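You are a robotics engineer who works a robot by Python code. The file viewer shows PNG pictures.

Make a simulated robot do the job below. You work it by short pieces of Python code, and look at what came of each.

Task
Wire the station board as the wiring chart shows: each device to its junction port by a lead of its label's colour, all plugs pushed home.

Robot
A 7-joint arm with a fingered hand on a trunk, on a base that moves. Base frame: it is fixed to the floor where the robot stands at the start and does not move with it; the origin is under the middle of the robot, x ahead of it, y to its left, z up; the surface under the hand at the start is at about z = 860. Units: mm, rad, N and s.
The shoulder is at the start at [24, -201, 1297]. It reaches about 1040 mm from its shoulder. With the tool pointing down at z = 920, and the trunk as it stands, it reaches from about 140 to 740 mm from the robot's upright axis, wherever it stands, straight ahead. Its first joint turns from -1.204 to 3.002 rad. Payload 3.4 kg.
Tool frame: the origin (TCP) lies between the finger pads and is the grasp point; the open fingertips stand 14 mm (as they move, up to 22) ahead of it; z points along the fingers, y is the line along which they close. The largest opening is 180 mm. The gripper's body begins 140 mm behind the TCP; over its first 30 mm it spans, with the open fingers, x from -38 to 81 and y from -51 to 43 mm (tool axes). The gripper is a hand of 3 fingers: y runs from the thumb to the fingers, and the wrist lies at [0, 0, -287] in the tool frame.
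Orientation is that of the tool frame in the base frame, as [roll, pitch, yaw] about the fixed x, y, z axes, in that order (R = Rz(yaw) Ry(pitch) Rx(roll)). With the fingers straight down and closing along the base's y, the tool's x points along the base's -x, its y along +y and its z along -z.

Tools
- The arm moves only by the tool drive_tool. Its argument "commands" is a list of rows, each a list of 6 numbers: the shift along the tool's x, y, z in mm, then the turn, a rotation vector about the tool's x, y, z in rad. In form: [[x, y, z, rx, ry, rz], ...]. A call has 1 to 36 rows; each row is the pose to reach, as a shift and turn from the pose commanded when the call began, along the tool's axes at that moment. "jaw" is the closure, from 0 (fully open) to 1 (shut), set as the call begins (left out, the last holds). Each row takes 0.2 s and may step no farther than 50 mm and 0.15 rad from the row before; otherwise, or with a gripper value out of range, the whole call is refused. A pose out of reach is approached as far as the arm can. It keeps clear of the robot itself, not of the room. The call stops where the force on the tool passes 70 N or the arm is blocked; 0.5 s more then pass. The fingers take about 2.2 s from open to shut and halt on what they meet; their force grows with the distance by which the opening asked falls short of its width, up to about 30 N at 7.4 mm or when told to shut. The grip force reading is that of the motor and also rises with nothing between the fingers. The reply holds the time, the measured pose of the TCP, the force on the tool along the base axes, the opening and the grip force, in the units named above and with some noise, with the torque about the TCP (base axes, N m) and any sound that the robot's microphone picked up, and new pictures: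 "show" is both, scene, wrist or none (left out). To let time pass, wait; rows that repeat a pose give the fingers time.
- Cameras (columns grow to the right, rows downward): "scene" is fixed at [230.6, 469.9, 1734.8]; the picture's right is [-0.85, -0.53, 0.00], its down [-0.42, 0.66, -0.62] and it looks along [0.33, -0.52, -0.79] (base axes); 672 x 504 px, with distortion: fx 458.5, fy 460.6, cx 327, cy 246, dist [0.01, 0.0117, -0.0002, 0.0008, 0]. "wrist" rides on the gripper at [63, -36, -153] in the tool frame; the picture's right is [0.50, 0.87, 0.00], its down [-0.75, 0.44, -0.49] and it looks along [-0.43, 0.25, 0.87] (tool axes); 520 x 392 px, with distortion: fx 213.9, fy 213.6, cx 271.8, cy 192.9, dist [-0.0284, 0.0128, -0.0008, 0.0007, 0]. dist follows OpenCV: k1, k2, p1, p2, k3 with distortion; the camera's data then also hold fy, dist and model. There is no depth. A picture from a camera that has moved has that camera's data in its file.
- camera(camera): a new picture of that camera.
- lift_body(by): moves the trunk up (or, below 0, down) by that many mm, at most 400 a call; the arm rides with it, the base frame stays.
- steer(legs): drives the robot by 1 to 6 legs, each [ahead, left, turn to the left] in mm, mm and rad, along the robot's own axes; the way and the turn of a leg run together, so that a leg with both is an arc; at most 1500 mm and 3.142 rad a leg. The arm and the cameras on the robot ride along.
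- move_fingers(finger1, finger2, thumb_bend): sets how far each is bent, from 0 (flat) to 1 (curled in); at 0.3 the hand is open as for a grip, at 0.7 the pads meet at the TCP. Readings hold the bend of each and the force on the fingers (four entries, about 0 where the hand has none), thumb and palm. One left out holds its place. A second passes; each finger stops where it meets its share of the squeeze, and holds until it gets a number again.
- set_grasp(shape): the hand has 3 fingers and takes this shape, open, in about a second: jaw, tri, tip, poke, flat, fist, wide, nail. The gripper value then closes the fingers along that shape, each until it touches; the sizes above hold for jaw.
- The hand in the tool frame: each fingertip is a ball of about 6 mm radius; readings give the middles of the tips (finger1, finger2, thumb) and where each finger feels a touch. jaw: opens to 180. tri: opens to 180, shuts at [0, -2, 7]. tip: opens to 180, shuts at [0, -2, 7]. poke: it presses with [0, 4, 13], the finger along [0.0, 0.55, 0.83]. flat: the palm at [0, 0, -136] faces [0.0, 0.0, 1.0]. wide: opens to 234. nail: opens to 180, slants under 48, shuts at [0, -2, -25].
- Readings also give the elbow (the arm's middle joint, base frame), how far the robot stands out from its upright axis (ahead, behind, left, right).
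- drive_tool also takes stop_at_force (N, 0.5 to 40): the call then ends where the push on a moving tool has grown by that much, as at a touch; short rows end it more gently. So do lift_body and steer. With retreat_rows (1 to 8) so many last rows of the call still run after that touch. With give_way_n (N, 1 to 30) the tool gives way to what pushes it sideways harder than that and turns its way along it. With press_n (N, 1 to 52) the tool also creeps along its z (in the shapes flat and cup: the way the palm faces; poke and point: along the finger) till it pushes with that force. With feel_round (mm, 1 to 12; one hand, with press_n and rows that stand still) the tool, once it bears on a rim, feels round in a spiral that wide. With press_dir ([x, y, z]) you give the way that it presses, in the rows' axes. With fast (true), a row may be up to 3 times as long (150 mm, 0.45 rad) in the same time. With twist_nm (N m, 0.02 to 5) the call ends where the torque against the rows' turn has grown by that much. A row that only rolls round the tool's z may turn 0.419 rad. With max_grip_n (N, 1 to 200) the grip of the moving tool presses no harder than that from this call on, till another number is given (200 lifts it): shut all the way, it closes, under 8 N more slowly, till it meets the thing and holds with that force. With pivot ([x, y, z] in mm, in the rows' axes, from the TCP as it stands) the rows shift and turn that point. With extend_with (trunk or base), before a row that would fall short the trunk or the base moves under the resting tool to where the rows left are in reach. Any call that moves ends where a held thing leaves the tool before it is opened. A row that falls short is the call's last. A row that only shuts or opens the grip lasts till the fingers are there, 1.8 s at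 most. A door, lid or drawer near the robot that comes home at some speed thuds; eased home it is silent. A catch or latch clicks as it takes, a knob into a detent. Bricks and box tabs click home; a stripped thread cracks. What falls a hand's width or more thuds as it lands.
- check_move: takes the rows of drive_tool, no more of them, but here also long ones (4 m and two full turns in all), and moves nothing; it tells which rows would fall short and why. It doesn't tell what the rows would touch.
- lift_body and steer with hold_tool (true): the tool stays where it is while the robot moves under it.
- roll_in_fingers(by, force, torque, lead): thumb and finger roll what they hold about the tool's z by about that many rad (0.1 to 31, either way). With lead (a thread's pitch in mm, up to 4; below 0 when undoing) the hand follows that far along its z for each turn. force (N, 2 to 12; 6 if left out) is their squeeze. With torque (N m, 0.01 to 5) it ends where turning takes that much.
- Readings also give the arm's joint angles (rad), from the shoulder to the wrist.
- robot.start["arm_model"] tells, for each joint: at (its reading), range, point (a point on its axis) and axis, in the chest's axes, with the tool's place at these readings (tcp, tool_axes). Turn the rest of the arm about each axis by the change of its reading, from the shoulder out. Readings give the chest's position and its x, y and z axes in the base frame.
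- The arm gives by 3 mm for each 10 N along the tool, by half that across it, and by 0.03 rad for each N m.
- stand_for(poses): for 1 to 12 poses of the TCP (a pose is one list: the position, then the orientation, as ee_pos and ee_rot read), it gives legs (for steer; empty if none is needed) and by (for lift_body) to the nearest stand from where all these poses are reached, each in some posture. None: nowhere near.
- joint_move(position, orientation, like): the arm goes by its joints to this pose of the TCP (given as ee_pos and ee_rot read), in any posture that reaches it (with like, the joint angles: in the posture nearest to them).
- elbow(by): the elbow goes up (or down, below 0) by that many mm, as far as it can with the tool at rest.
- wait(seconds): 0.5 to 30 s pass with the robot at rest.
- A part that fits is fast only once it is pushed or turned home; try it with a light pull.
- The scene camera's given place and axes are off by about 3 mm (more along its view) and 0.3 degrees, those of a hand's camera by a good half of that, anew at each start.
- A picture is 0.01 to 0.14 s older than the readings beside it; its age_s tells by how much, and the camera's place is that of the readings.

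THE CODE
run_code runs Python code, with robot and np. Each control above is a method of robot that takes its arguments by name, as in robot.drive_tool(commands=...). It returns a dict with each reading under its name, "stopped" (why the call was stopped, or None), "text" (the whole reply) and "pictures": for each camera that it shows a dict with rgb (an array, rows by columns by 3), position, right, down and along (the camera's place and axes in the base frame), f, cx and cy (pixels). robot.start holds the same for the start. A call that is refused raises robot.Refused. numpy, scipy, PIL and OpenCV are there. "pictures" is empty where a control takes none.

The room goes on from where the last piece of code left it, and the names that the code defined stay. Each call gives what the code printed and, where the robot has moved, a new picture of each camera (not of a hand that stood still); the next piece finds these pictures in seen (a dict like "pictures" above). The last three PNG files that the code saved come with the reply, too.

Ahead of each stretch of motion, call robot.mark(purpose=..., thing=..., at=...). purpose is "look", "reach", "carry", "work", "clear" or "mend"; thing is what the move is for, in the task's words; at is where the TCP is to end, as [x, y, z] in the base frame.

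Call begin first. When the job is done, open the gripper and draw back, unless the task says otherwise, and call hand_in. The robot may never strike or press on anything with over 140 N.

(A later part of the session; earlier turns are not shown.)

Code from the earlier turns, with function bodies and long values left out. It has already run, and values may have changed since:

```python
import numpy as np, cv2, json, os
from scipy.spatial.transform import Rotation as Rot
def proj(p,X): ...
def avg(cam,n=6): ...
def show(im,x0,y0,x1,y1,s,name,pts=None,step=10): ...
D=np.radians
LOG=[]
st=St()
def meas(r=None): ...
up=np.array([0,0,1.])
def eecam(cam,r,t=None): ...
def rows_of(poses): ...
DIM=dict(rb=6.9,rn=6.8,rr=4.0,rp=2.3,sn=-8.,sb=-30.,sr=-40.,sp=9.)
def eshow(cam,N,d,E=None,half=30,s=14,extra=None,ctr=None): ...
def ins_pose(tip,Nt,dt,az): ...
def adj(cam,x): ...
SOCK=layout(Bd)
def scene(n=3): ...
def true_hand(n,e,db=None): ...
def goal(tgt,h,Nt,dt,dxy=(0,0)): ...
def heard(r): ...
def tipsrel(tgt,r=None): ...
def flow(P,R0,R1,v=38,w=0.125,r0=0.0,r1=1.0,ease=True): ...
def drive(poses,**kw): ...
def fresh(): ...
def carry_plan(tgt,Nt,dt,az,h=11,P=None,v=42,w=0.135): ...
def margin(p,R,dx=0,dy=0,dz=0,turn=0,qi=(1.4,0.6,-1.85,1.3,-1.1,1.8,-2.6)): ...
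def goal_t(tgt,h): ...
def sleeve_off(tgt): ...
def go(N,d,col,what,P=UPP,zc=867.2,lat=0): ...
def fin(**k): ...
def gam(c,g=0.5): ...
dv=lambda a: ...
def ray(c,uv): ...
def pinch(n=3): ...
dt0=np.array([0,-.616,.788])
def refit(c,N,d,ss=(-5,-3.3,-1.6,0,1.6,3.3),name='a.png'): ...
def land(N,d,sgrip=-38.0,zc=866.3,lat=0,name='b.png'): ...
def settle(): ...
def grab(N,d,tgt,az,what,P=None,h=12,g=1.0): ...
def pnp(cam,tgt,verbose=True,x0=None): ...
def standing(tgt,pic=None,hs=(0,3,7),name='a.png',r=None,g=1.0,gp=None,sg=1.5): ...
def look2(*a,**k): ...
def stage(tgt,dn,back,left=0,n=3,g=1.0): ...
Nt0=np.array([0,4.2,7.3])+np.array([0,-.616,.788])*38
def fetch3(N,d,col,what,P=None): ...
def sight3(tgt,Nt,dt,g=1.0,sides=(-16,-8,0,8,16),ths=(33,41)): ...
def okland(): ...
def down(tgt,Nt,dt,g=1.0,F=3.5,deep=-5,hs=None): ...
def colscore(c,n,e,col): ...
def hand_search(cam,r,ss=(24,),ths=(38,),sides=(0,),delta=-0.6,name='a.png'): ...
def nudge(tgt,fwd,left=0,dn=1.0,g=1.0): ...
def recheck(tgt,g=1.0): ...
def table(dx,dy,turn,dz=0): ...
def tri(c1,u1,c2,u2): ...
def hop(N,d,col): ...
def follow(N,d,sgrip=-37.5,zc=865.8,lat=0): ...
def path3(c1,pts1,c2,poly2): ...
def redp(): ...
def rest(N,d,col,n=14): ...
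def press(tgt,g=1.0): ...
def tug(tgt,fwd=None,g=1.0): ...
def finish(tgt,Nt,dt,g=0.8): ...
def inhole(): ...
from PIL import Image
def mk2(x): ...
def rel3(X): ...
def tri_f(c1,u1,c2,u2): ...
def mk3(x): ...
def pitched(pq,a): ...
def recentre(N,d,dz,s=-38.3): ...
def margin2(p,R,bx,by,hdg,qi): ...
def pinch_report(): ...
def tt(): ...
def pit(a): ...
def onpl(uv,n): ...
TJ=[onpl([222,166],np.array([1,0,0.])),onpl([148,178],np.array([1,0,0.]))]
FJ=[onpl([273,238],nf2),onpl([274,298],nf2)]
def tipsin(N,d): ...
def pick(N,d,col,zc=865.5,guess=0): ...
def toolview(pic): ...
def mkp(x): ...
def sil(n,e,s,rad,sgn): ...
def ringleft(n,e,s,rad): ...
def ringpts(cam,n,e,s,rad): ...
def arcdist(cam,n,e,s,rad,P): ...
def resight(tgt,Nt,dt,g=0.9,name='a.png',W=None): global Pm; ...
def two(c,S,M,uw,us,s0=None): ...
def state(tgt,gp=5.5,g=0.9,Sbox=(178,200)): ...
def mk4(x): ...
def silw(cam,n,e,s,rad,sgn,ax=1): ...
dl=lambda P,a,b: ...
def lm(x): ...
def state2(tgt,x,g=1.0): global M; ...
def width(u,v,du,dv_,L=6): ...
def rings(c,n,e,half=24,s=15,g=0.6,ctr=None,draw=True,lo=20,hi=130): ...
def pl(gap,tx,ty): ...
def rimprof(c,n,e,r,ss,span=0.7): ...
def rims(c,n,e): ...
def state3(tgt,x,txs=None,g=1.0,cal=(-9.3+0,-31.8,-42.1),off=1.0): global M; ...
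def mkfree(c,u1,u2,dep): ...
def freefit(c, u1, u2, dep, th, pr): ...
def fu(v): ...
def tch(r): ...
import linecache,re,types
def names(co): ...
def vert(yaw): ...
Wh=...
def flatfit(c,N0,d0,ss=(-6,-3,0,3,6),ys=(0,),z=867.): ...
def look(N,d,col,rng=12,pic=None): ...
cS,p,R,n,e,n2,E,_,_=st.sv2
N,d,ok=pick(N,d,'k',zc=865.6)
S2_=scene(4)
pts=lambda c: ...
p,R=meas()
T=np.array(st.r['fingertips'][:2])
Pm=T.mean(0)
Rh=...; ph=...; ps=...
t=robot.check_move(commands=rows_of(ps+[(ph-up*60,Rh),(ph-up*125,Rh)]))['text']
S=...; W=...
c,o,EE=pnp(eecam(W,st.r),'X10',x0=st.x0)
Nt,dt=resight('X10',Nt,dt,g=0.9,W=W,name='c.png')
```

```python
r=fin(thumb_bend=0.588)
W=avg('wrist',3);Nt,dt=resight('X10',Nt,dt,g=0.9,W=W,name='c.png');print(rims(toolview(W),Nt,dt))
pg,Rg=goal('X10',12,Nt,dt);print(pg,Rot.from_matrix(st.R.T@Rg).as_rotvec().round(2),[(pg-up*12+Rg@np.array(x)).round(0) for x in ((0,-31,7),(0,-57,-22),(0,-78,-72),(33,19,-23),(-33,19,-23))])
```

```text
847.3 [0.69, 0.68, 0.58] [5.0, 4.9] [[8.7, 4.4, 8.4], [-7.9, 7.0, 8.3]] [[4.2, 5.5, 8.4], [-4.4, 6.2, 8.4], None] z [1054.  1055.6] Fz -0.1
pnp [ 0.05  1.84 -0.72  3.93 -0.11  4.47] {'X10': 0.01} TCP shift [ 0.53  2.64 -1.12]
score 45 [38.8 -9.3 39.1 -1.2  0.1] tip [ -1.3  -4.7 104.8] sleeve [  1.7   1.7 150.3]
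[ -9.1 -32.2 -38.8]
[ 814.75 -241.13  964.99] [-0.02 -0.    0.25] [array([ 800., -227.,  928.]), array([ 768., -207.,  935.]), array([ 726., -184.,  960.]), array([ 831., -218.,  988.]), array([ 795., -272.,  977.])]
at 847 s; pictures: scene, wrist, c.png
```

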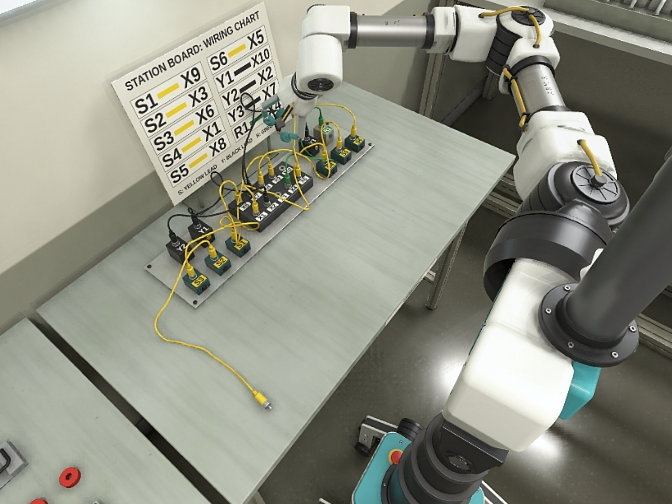

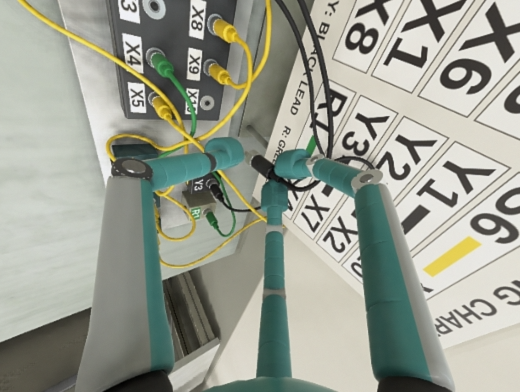

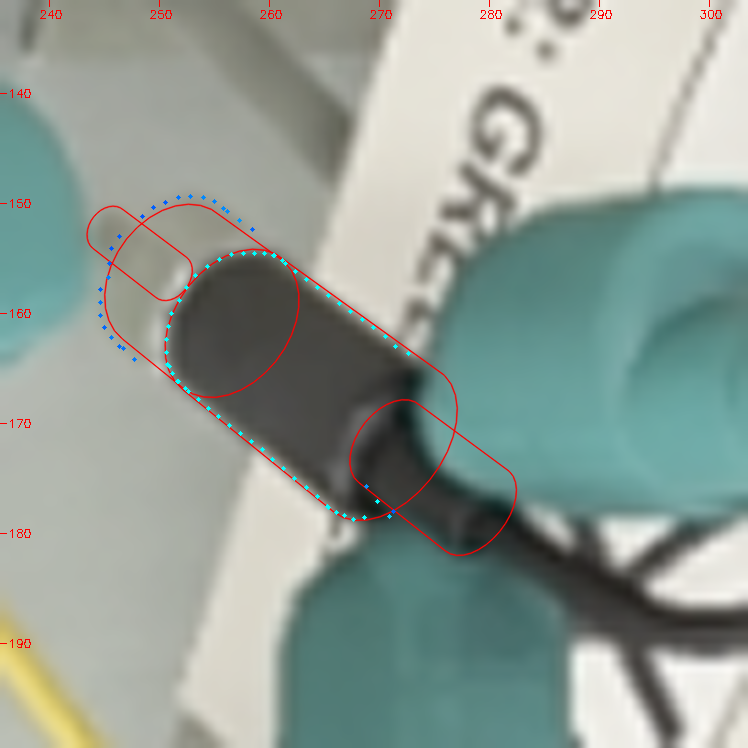

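```python
def clear_thumb(p,R,tips=((0,-31,7),(0,-57,-22),(0,-78,-72)),ks=('X4','X5')):
    P=np.array([p+R@np.array(x) for x in tips]);L=np.vstack([np.linspace(P[0],P[1],20),np.linspace(P[1],P[2],20)]);out=[]
    for k in ks:
        z=np.clip(L[:,2],SOCK[k][2],SOCK[k][2]+41);out.append(round(float(np.linalg.norm(L-np.c_[0*z+SOCK[k][0],0*z+SOCK[k][1],z],axis=1).min()),1))
    return out
for az in (4,8,11,14,18):
    st.az=D(az);pg,Rg=goal('X10',-5,Nt,dt);print(az,clear_thumb(pg+st.dp,Rg),clear_thumb(pg+st.dp-up*15,Rg,((0,-22,7),(0,-48,-22),(0,-72,-72))),margin(pg,Rg,qi=np.array(st.r['joint angles']))[:3],[(pg+Rg@np.array(x)).round(0) for x in ((33,19,-23),(-33,19,-23))])
```

```text
4 [27.0, 12.7] [28.0, 11.6] (0.8, 5, 0.0) [array([ 821., -217.,  983.]), array([ 804., -280.,  972.])]
8 [22.7, 16.5] [23.7, 15.4] (0.74, 5, 0.0) [array([ 823., -217.,  983.]), array([ 801., -279.,  972.])]
11 [19.4, 19.3] [20.5, 18.3] (0.7, 5, 0.0) [array([ 825., -217.,  983.]), array([ 800., -277.,  972.])]
14 [16.0, 22.1] [17.2, 21.0] (0.67, 5, 0.0) [array([ 826., -217.,  983.]), array([ 798., -276.,  972.])]
18 [11.5, 25.7] [12.7, 24.7] (0.63, 5, 0.0) [array([ 828., -218.,  983.]), array([ 796., -274.,  972.])]
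at 847 s; pictures: none, as the robot has not moved
```

```python
st.az=D(11);pg,Rg=goal('X10',12,Nt,dt)
ps=flow([st.p,st.p*[1,1,0]+pg*[0,0,1]+up*50+[3,-1,0],pg+[2,0,25],pg],st.R,Rg,v=24,w=0.1,r0=0,r1=0.6)
t=robot.check_move(commands=rows_of(ps+[(pg-up*30,Rg)]))['text'];print(t,len(ps))
if 'every row is in reach' in t:
    robot.mark(purpose='carry',thing='black plug into X10',at=[float(v) for v in pg-up*16])
    r=drive(ps,show='wrist');print(r['time'],r['stopped'],r['ee_pos'],r['force'],r['finger forces'],r['fingertips'])
    W=avg('wrist',3);Nt,dt=resight('X10',Nt,dt,g=0.7,W=W,name='c.png');print(rims(toolview(W),Nt,dt))
    Image.fromarray(show(np.uint8(gam(W,0.65)['rgb']),170,80,350,230,8,None)).save('a.png')
```

```text
every row is in reach
fingertips at the last pose, as now bent (base frame): [[826.0, -237.0, 932.0], [822.0, -253.0, 931.0], [797.0, -230.0, 909.0]] 7
849.1 None [815.3, -242.5, 964.7] [0.3, -0.2, 0.5] [5.0, 5.0, 0.0, 0.0, 0.0, 0.0] [[8.7, 4.4, 8.4], [-7.9, 7.0, 8.3], [0.4, -31.2, 6.9]]
pnp [ 0.07  1.24 -0.44  2.13 -0.07  3.63] {'X3': 0.02} TCP shift [ 0.41  1.82 -0.62]
score 38 [38.  -8.1 39.  -1.5  0.4] tip [ 1.4 -0.5 11.6] sleeve [ 0.7 -1.  57.6]
[ -9.2 -31.8 -42.1]
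at 849 s; pictures: scene, wrist, c.png, a.png
```

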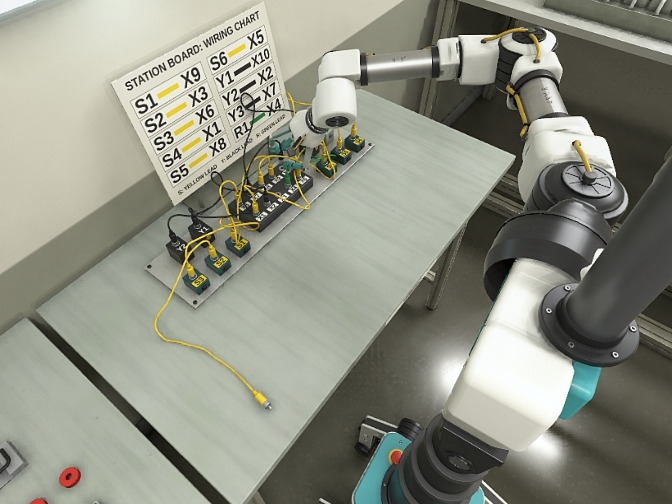

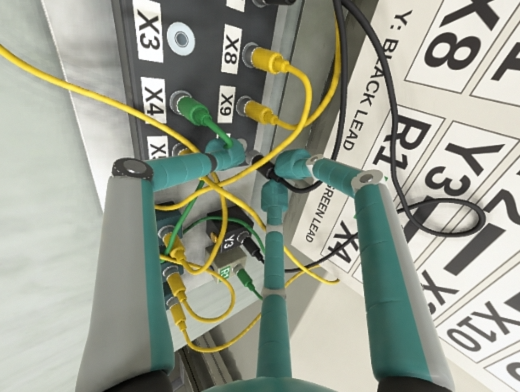

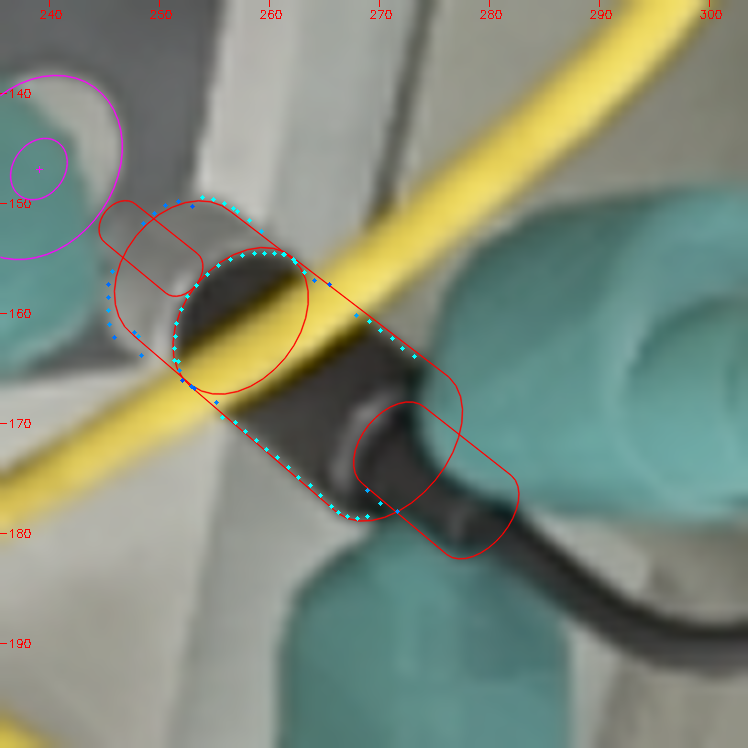

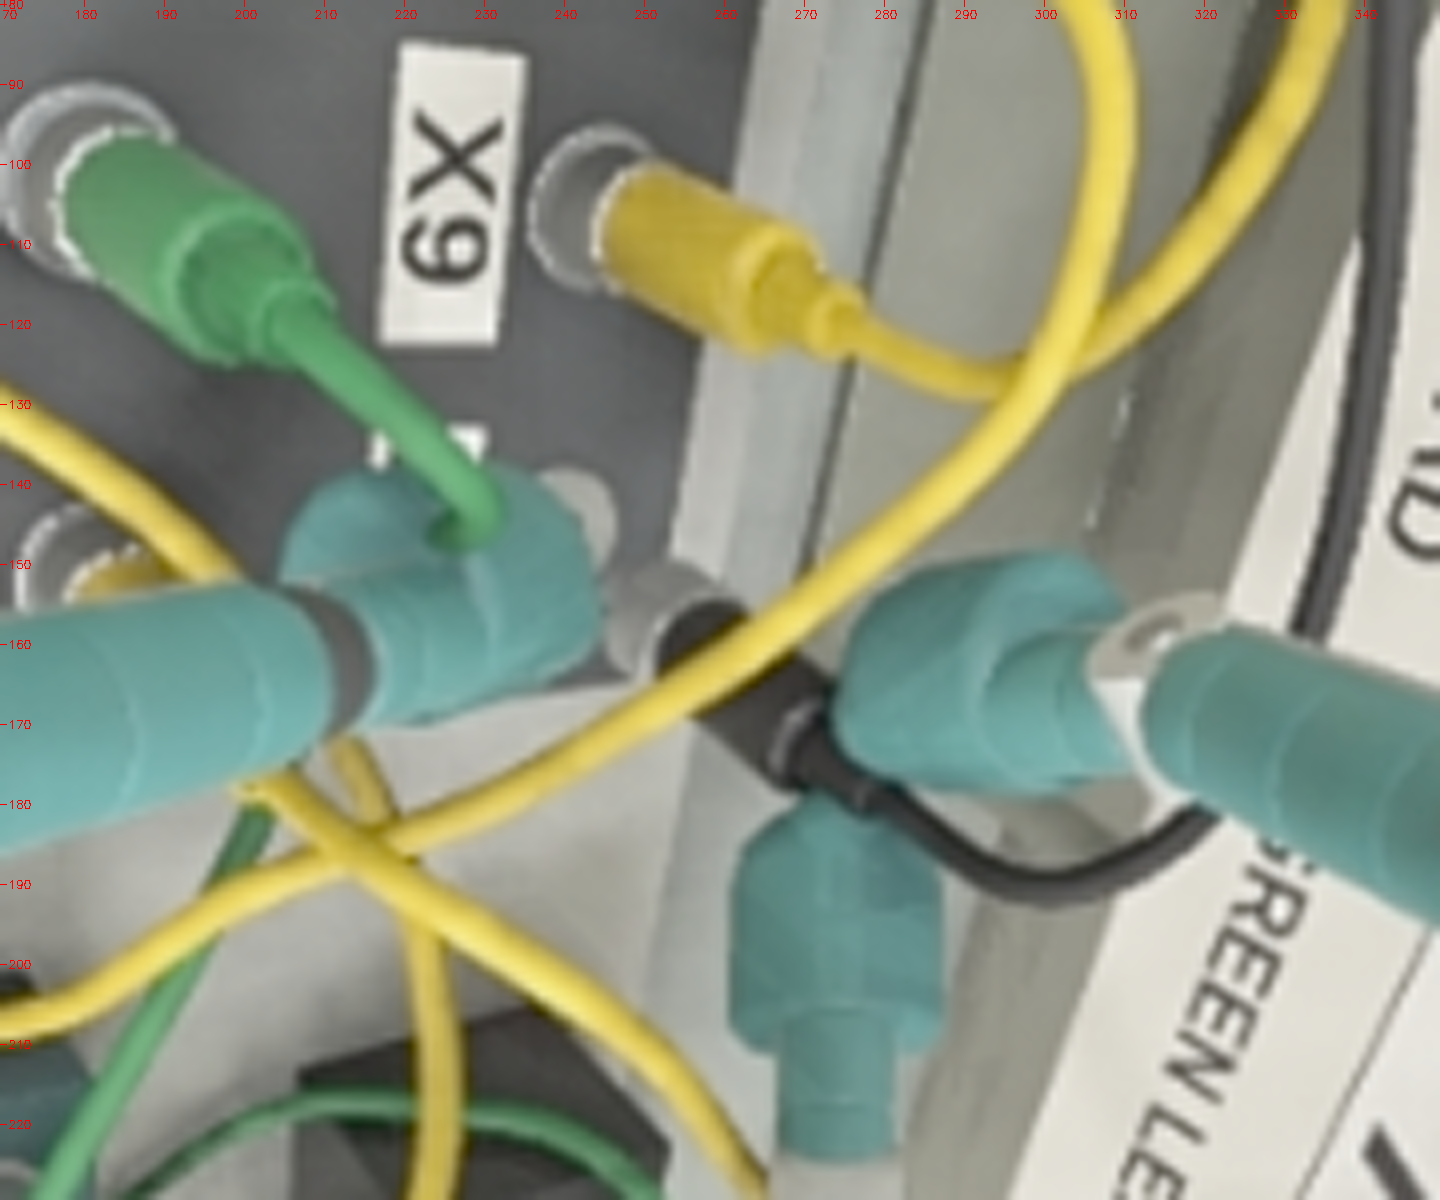

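```python
def down2(tgt,Nt,dt,g=0.7,F=3.5,hs=(9,5.5,2.8,0.9,-0.6,-2,-3.4,-5,-6.3)):
    ps=[goal(tgt,h,Nt,dt) for h in hs if h<st.err[2]-1]
    robot.mark(purpose='carry',thing='plug into '+tgt,at=[float(v) for v in ps[-1][0]])
    r=drive(ps,stop_at_force=F,show='wrist');print('touched',r['time'],r['stopped'] and r['stopped'][:17],r['ee_pos'],'h %.1f'%(r['ee_pos'][2]-SOCK[tgt][2]),'F',r['force'],'ff',r['finger forces'],r['fingertips'])
    p,R=meas();n2,e=true_hand(Nt,dt);st.tip=p+st.dp+R@(n2+e*DIM['sp'])-SOCK[tgt];print('tip - socket by the readings',st.tip.round(1),heard(r))
    W=avg('wrist',3);n,e=resight(tgt,Nt,dt,g=g,W=W,name='c.png');st.o=tipsrel(tgt);st.W=W;return n,e
Nt,dt=down2('X10',Nt,dt)
Image.fromarray(show(np.uint8(gam(st.W,0.65)['rgb']),215,120,315,200,12,None)).save('a.png')
```

```text
touched 851.7 stopped in row 9: [813.5, -240.6, 949.0] h 50.1 F [0.4, 0.1, 1.0] ff [5.2, 5.0, 0.0, 0.1, 0.1, 0.0] [[8.7, 4.4, 8.4], [-8.0, 7.7, 8.7], [0.4, -31.2, 6.9]]
tip - socket by the readings [-1.4  1.  -4.2] []
pnp [ 0.7   1.15 -0.22  1.68 -0.93  4.37] {'X10': 0.04} TCP shift [ 1.2   1.75 -0.29]
score 43 [ 38.7 -10.6  38.1  -1.1   1.2] tip [-0.5 -0.9 -2.8] sleeve [ 0.8  0.7 43.1]
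   pinch rel socket (toward hand, left, up) [ 0.1  2.  45.4] half width 8.3 F [0.4, 0.1, 1.0] ff [5.2, 5.0] 0.1 []
at 852 s; pictures: scene, wrist, c.png, a.png
```

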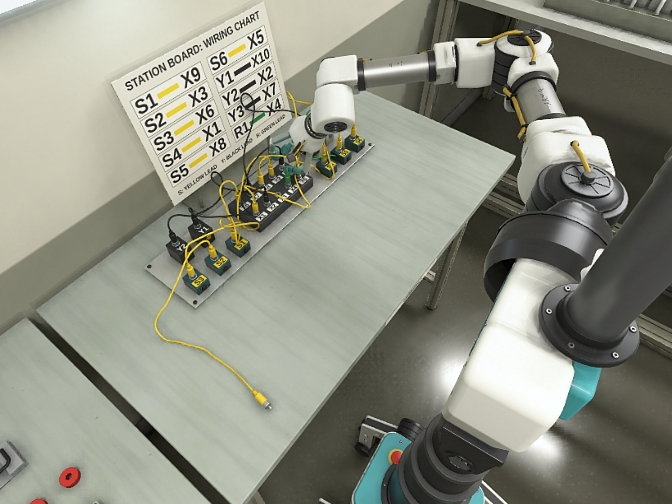

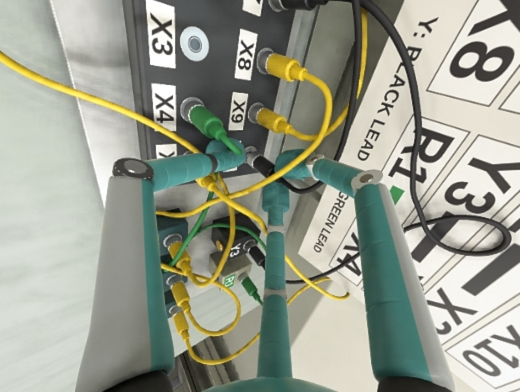

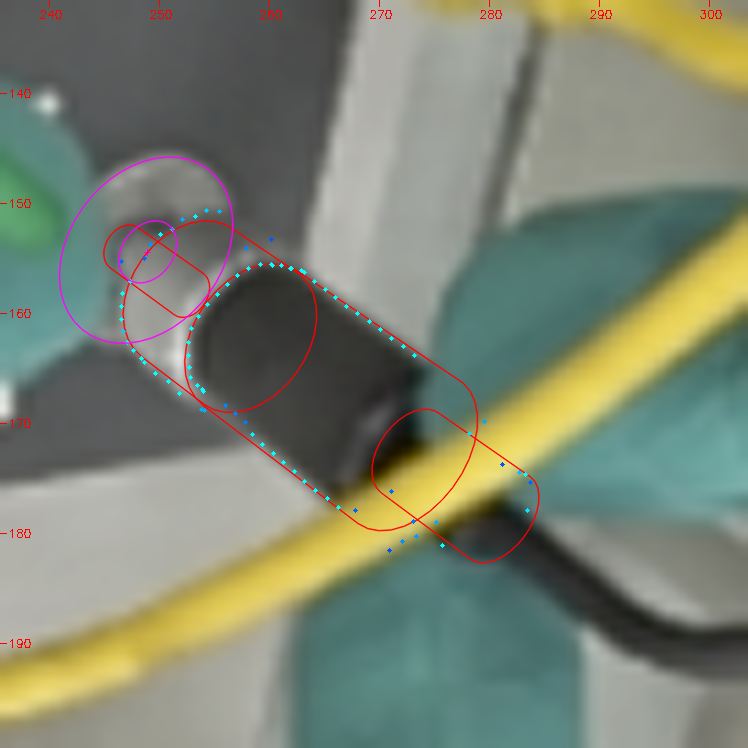

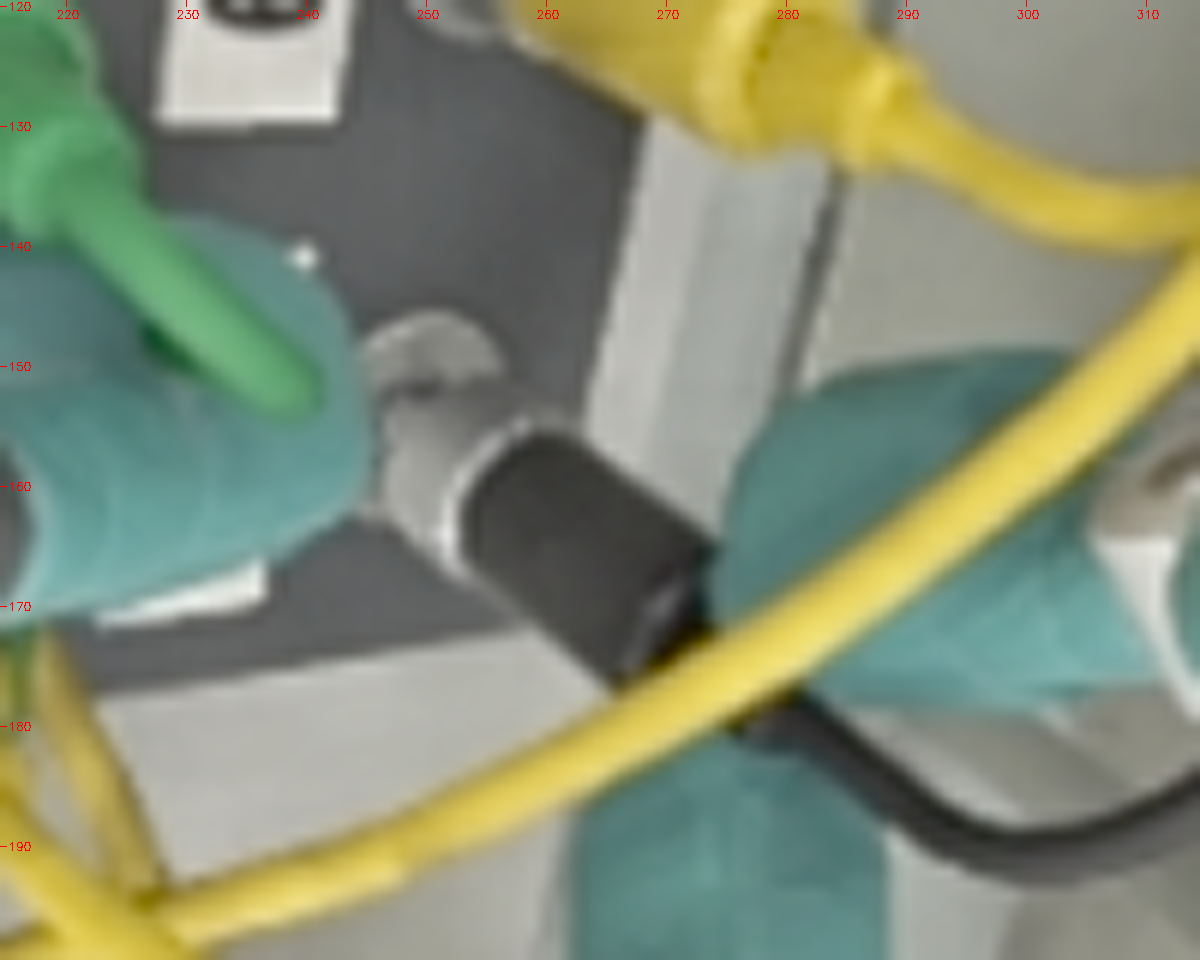

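```python
robot.mark(purpose='work',thing='press the black plug home in X10',at=[float(v) for v in st.p+[-3,0,-16]])
r=fin(finger1=0.703,finger2=0.703,thumb_bend=0.632);st.o=tipsrel('X10')
o=stage('X10',8,2.2-0.8*st.o[0],-0.8*st.o[1]+0.5,n=4,g=0.7);print(st.snap,st.r.get('touch'),st.r['ee_pos'])
```

```text
852.5 [0.68, 0.68, 0.63] [1.0, 0.9] [[8.6, 3.6, 6.8], [-8.8, 6.0, 7.8]] [[3.9, 5.3, 7.4], [-4.5, 5.4, 8.0], None] z [946.9 945.1] Fz 1.08
   pinch rel socket (toward hand, left, up) [ 1.7  1.6 45.4] half width 8.7 F [0.0, -0.2, 1.4] ff [1.0, 0.9] 0.0 []
853.9 None [[9.8, 4.3, 6.4], [-8.1, 6.6, 7.3]]
   pinch rel socket (toward hand, left, up) [ 1.4  1.7 42.6] half width 8.9 F [-0.8, 0.6, 4.8] ff [1.1, 3.0] 0.1 []
pnp [ 0.08  1.14 -0.41  1.93 -0.02  3.59] {'X3': 0.02} TCP shift [ 0.4   1.69 -0.58]
score 34 gap 6.3 rms 0.31 sleeve (toward hand, left, up) [ 0.3 -1.1 42.3]
False [[4.6, 3.6, 6.9], [-5.4, 3.6, 8.6], None] [813.3, -241.6, 945.0]
at 854 s; pictures: scene, wrist, a.png
```

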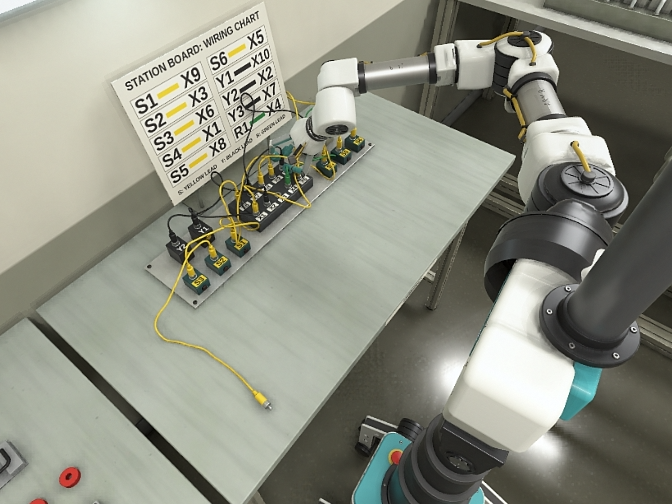

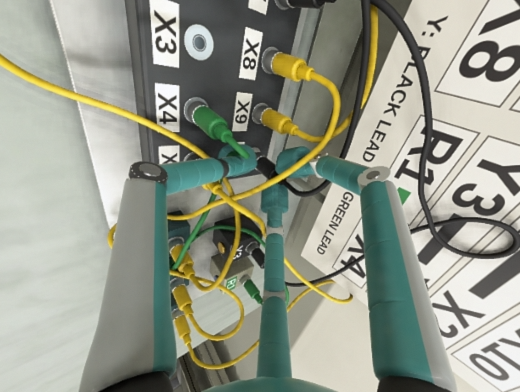

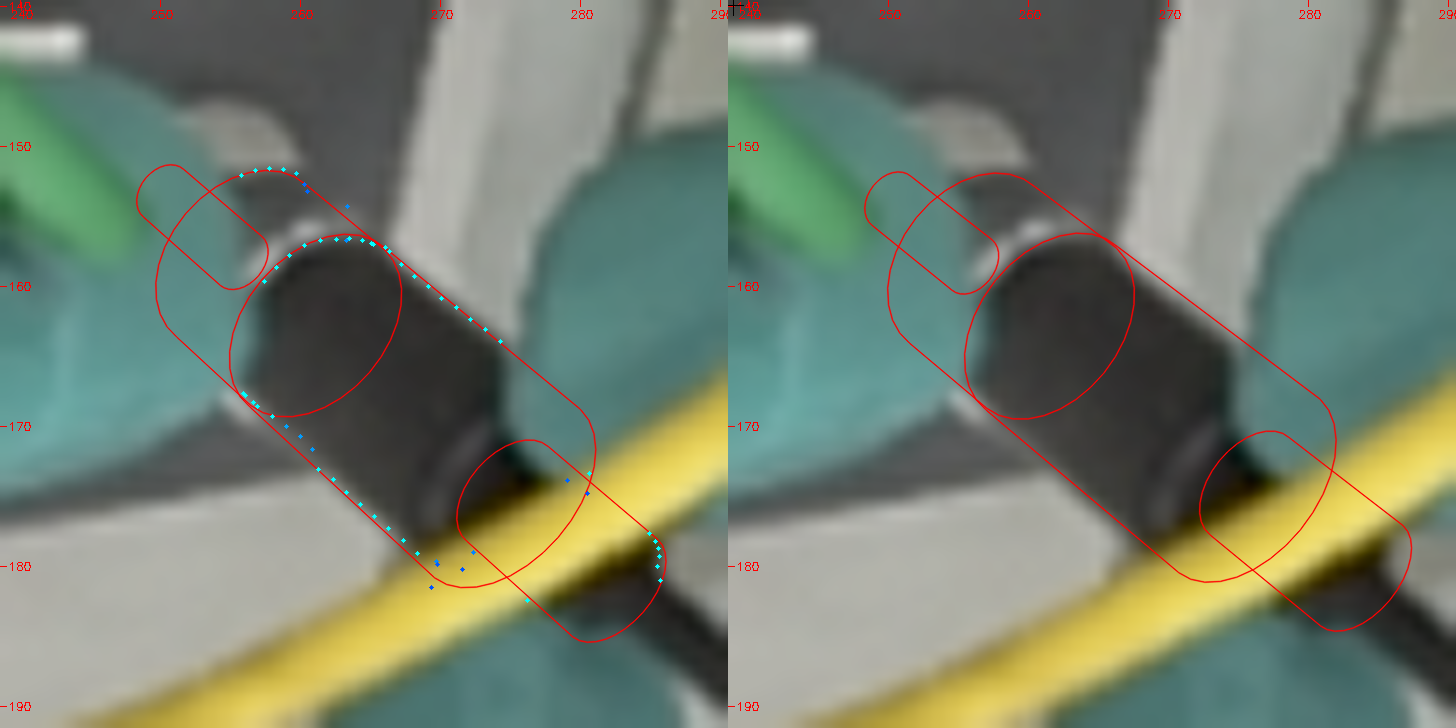

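```python
r=fin(finger1=0.703,finger2=0.703);st.o=tipsrel('X10');tch(r)
fresh();gp,sl=standing('X10',hs=(6,),g=0.7,gp=6,sg=2.0)
```

```text
854.9 [0.69, 0.67, 0.63] [2.6, 6.0] [[6.2, 4.8, 9.3], [-12.4, 5.6, 9.6]] [[0.3, 3.6, 9.1], [-8.7, 2.4, 11.2], None] z [942.1 939.8] Fz 6.15
   pinch rel socket (toward hand, left, up) [ 0.5 -2.7 40.4] half width 9.3 F [-0.7, -0.8, 6.4] ff [2.6, 6.0] 0.1 []
    f1 [ 6.2  9.4 -4.6] dir [-5.9 -1.1 -0.6] 2.6
    f2 [-12.4  10.2  -4.3] dir [ 3.7 -1.6 -3.2] 6.0
    th [  0.7 -13.9 -19. ] dir None 0.1
pnp [ 0.26  1.09 -0.35  1.86 -0.27  3.57] {'X3': 0.02} TCP shift [ 0.61  1.64 -0.49]
score 31 gap 5.2 rms 0.35 sleeve (toward hand, left, up) [ 1.4 -4.4 41. ]
at 855 s; pictures: scene, wrist, a.png
```

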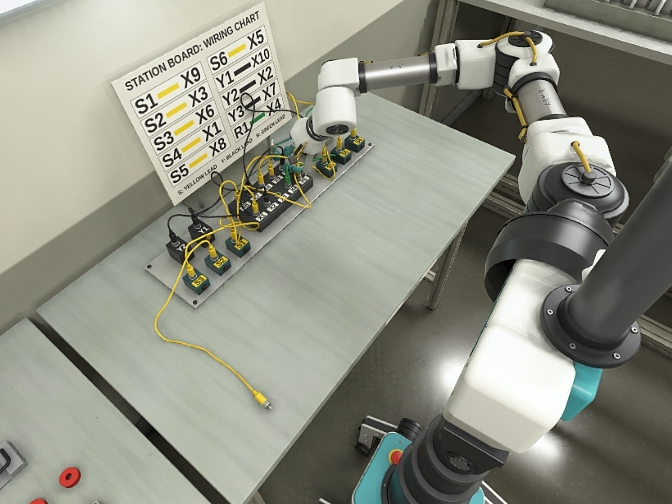

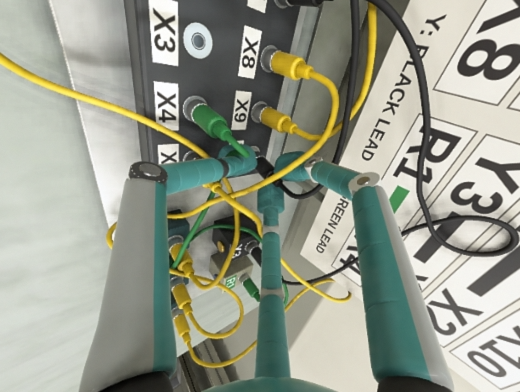

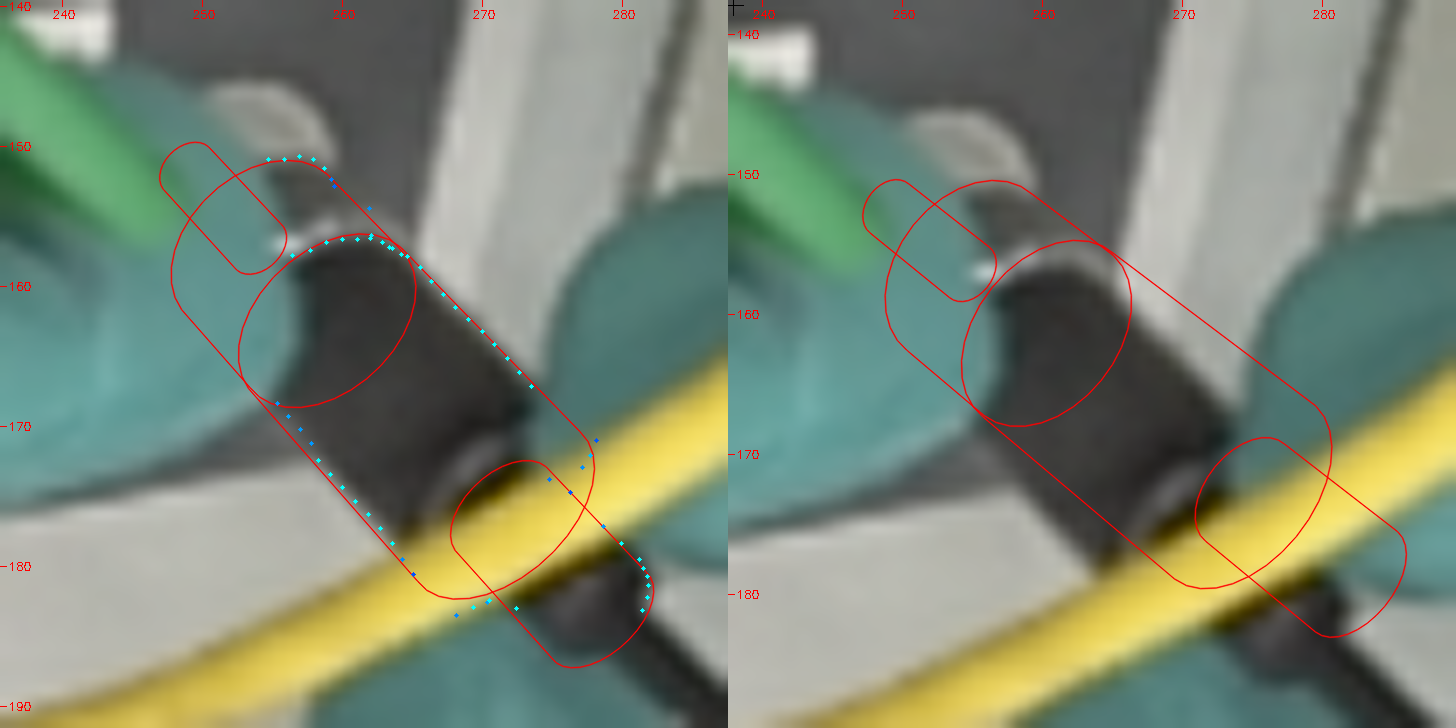

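```python
p0,R0=st.p.copy(),st.R.copy();lf=np.array([np.sin(st.az),np.cos(st.az),0])
robot.mark(purpose='mend',thing='pinch the plug in X10 again',at=[float(v) for v in p0+up*7])
r=drive([(p0+up*3.5,R0),(p0+up*7+lf*0.5,R0)]);print(r['time'],r['ee_pos'],r['force'],r['bend']);tch(r);st.o=tipsrel('X10')
if min(r['finger forces'][:2])<3.6:
    r=fin(finger1=0.703,finger2=0.703);st.o=tipsrel('X10');tch(r)
fresh();gp,sl=standing('X10',hs=(6,),g=0.7,gp=6,sg=2.0)
```

```text
855.9 [814.9, -242.3, 948.5] [0.0, -2.1, 1.7] [0.69, 0.68, 0.63]
    f1 [ 8.   8.5 -4.3] dir [-5.4 -2.2  0.4] 0.7
    f2 [-10.3   6.8  -5.8] dir [ 1.8 -0.3 -5.3] 1.8
    th [  0.7 -13.9 -19. ] dir None 0.1
   pinch rel socket (toward hand, left, up) [ 0.8 -0.1 42.9] half width 9.2 F [0.0, -2.1, 1.7] ff [0.7, 1.8] 0.1 []
   857.0 [0.69, 0.7, 0.63] [1.4, 2.0] [[6.2, 4.7, 9.7], [-1.8, 5.7, 6.7]] [[2.6, 1.1, 7.0], [-0.4, 1.8, 4.6], None] z [945.  946.8] Fz 0.75
   pinch rel socket (toward hand, left, up) [-1.   2.8 45.3] half width 4.0 F [2.0, -1.1, 0.1] ff [1.4, 2.0] 0.1 []
    f1 [ 6.2  9.6 -4.9] dir [-3.6 -4.5 -0. ] 1.4
    f2 [-1.8  8.6 -1.9] dir [ 1.4 -4.4 -0.7] 2.0
    th [  0.7 -13.9 -19. ] dir None 0.1
pnp [-0.69  1.35 -0.71  2.22  1.2   3.61] {'X3': 0.02} TCP shift [-0.49  1.93 -1.02]
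score 30 gap 2.5 rms 0.36 sleeve (toward hand, left, up) [ 1.2 -2.3 38.4]
at 857 s; pictures: scene, wrist, a.png
```

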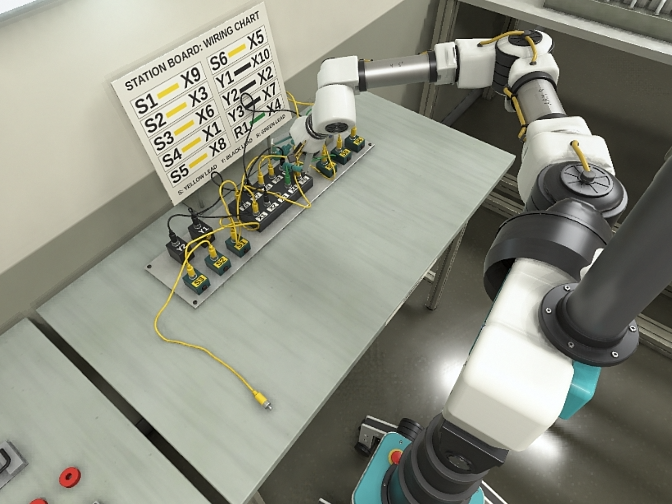

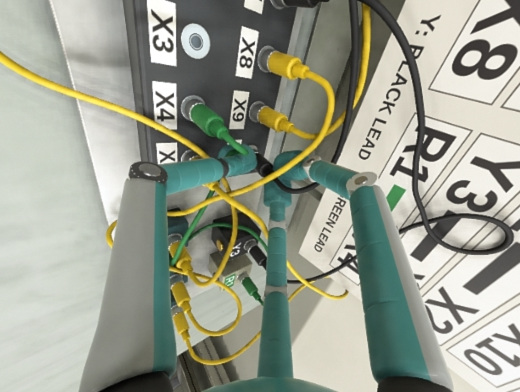

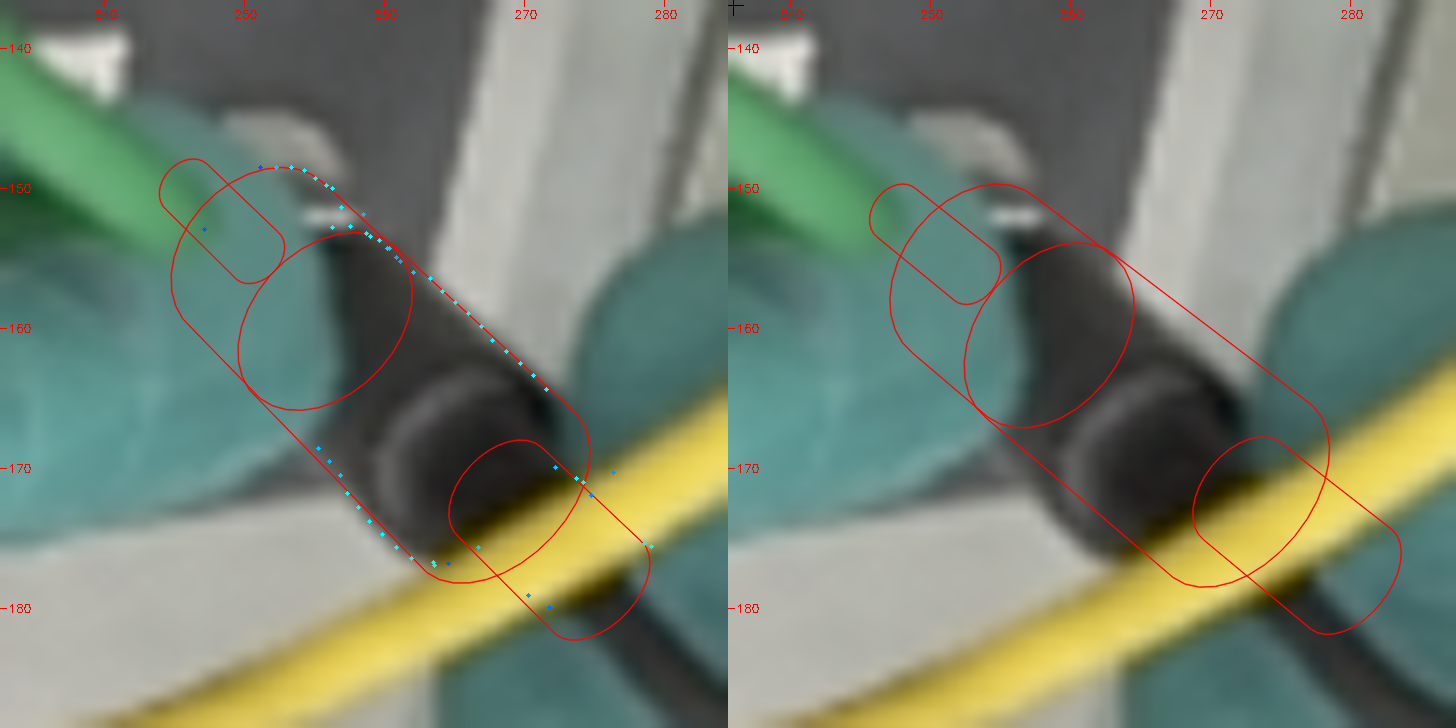

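```python
W=avg('wrist',2);Image.fromarray(show(np.uint8(gam(W,0.6)['rgb']),225,130,310,200,14,None)).save('a.png')
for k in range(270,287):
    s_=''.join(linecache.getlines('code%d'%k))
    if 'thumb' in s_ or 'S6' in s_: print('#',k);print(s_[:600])
for r_ in LOG:
    if 'ee_pos' in r_ and 595<r_['time']<608: print(r_['time'],r_['ee_pos'],r_['force'],r_['finger forces'],r_['fingertips'],r_['bend'],r_.get('touch'))
```

```text
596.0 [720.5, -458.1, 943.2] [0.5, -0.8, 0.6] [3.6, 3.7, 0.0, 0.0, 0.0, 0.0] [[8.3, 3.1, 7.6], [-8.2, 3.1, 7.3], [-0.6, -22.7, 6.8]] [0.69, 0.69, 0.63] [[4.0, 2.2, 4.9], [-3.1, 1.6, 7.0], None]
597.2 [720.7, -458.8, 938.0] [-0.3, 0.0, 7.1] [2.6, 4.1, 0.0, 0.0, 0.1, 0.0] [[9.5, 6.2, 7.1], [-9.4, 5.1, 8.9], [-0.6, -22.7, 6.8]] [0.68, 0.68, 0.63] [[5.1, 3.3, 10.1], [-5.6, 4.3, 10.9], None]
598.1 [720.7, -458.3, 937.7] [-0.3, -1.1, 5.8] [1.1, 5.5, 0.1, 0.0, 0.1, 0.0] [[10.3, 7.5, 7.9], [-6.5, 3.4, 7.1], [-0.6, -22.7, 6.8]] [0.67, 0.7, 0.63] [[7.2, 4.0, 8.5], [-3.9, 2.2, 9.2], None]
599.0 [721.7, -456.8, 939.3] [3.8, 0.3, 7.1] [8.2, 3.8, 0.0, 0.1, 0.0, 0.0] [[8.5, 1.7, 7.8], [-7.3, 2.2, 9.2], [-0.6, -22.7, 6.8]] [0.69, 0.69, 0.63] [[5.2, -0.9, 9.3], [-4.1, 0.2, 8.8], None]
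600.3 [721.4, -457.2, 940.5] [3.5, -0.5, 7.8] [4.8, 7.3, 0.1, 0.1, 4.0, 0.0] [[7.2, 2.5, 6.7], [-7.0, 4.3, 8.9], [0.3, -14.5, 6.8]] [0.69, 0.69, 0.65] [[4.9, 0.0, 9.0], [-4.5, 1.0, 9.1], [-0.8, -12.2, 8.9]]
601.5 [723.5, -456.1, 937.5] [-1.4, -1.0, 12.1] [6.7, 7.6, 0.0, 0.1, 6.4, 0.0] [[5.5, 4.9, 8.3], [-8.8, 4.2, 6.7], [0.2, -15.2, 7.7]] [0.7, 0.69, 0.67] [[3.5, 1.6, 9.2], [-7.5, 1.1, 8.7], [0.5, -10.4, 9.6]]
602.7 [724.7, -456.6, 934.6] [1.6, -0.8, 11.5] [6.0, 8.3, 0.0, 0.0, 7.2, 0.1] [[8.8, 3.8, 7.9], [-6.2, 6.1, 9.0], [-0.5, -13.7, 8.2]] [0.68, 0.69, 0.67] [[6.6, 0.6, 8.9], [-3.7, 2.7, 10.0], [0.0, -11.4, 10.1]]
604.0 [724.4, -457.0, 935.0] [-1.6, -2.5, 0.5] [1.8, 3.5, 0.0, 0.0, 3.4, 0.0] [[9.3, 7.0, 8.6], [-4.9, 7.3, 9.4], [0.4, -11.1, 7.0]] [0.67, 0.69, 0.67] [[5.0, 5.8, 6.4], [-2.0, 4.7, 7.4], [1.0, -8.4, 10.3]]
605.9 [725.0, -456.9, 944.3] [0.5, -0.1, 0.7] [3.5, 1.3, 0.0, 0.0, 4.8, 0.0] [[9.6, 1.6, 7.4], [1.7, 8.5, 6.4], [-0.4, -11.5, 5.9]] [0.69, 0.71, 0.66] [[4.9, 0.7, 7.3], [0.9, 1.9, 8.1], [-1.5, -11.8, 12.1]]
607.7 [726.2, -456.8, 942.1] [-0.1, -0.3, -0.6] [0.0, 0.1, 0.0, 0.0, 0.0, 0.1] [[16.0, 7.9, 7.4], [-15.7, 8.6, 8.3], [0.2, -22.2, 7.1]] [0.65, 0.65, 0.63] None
at 857 s; pictures: a.png
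```

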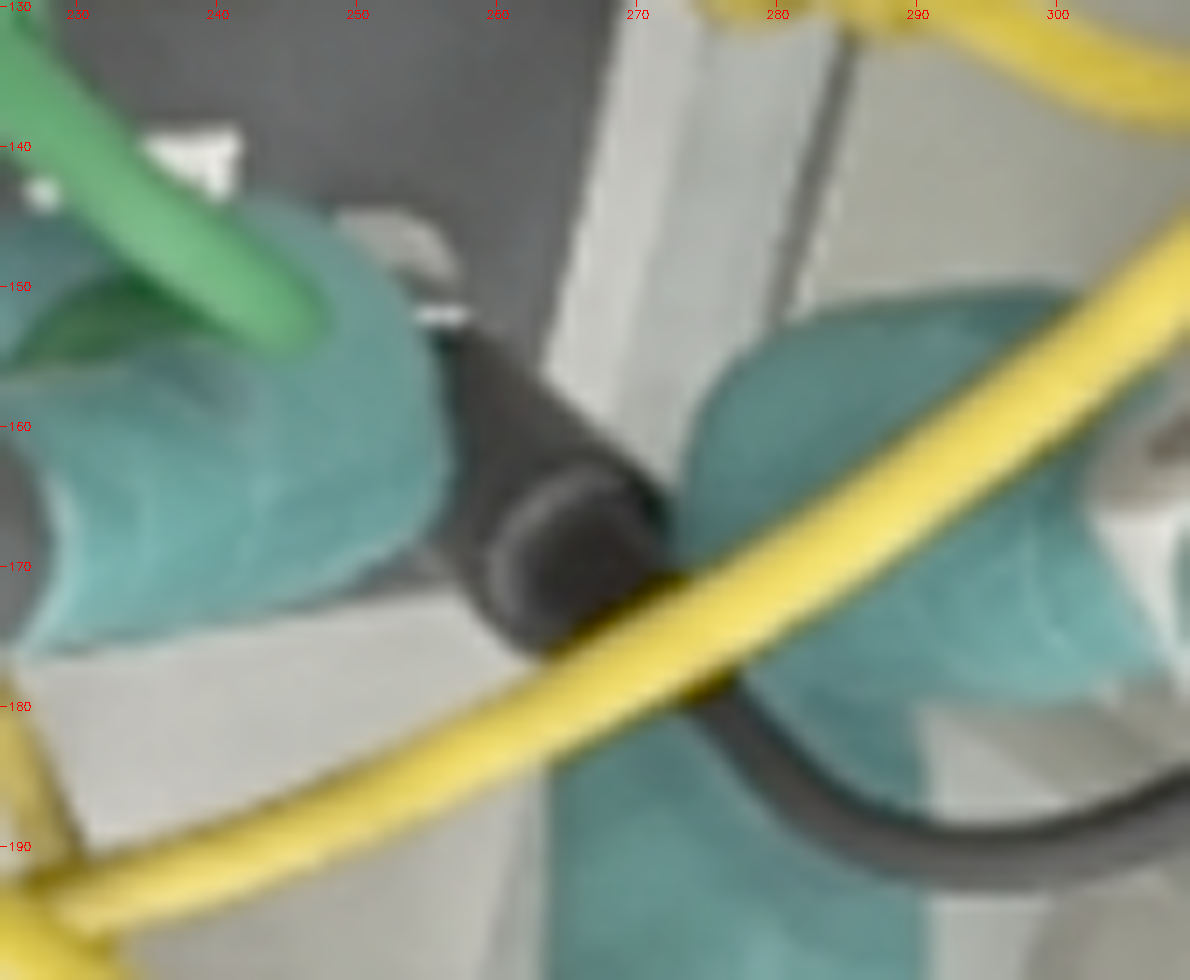

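```python
import linecache
W=avg('wrist',6);S=avg('scene',6)
r=st.r
print({k:r[k] for k in r if k not in('text','pictures')})
tch(r);tipsrel('X10')
c=proj(W,SOCK['X10']+[0,0,20]);print(c)
x0=int(c[0]-80);y0=int(c[1]-80)
show(W['rgb'],x0,y0,x0+160,y0+160,6,'a.png')
c=proj(S,SOCK['X10']+[0,0,20]);print(c)
x0=int(c[0]-70);y0=int(c[1]-50)
show(S['rgb'],x0,y0,x0+140,y0+110,7,'b.png')
Image.fromarray(cv2.resize(W['rgb'],None,fx=2,fy=2,interpolation=cv2.INTER_CUBIC)).save('c.png')
```

```text
{'stopped': None, 'time': 857.0, 'ee_pos': [814.8, -242.1, 948.8], 'ee_rot': [2.475, -0.141, 1.192], 'force': [2.0, -1.1, 0.1], 'mean force': [0.7, -0.5, 0.75], 'moment': [-0.02, 0.0, 0.01], 'opening': 11.1, 'grip_force': 1.5, 'shape': 'fingers', 'bend': [0.69, 0.7, 0.63], 'finger forces': [1.4, 2.0, 0.0, 0.1, 0.1, 0.1], 'fingertips': [[6.2, 4.7, 9.7], [-1.8, 5.7, 6.7], [0.7, -22.5, 6.9]], 'touch': [[2.6, 1.1, 7.0], [-0.4, 1.8, 4.6], None], 'joint angles': [1.552, 1.183, -1.696, 1.721, -2.159, 0.948, -1.967], 'elbow': [346.8, -398.3, 1265.5], 'trunk travel left (down, up)': [-384.0, 158.0], 'robot x, y, heading': [156.5, 149.3, -0.015], 'stands out': [685.0, 283.0, 266.0, 625.0], 'chest position': [163.9, 143.5, 1277.8], 'chest axes': [[0.9997, -0.0102, -0.0229], [0.0103, 0.9999, 0.0056], [0.0228, -0.0059, 0.9997]]}
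    f1 [ 6.2  9.6 -4.9] dir [-3.6 -4.5 -0. ] 1.4
    f2 [-1.8  8.6 -1.9] dir [ 1.4 -4.4 -0.7] 2.0
    th [  0.7 -13.9 -19. ] dir None 0.1
   pinch rel socket (toward hand, left, up) [-1.   2.8 45.3] half width 4.0 F [2.0, -1.1, 0.1] ff [1.4, 2.0] 0.1 []
[263.53 158.91]
[281.22 162.11]
at 857 s; pictures: a.png, b.png, c.png
```

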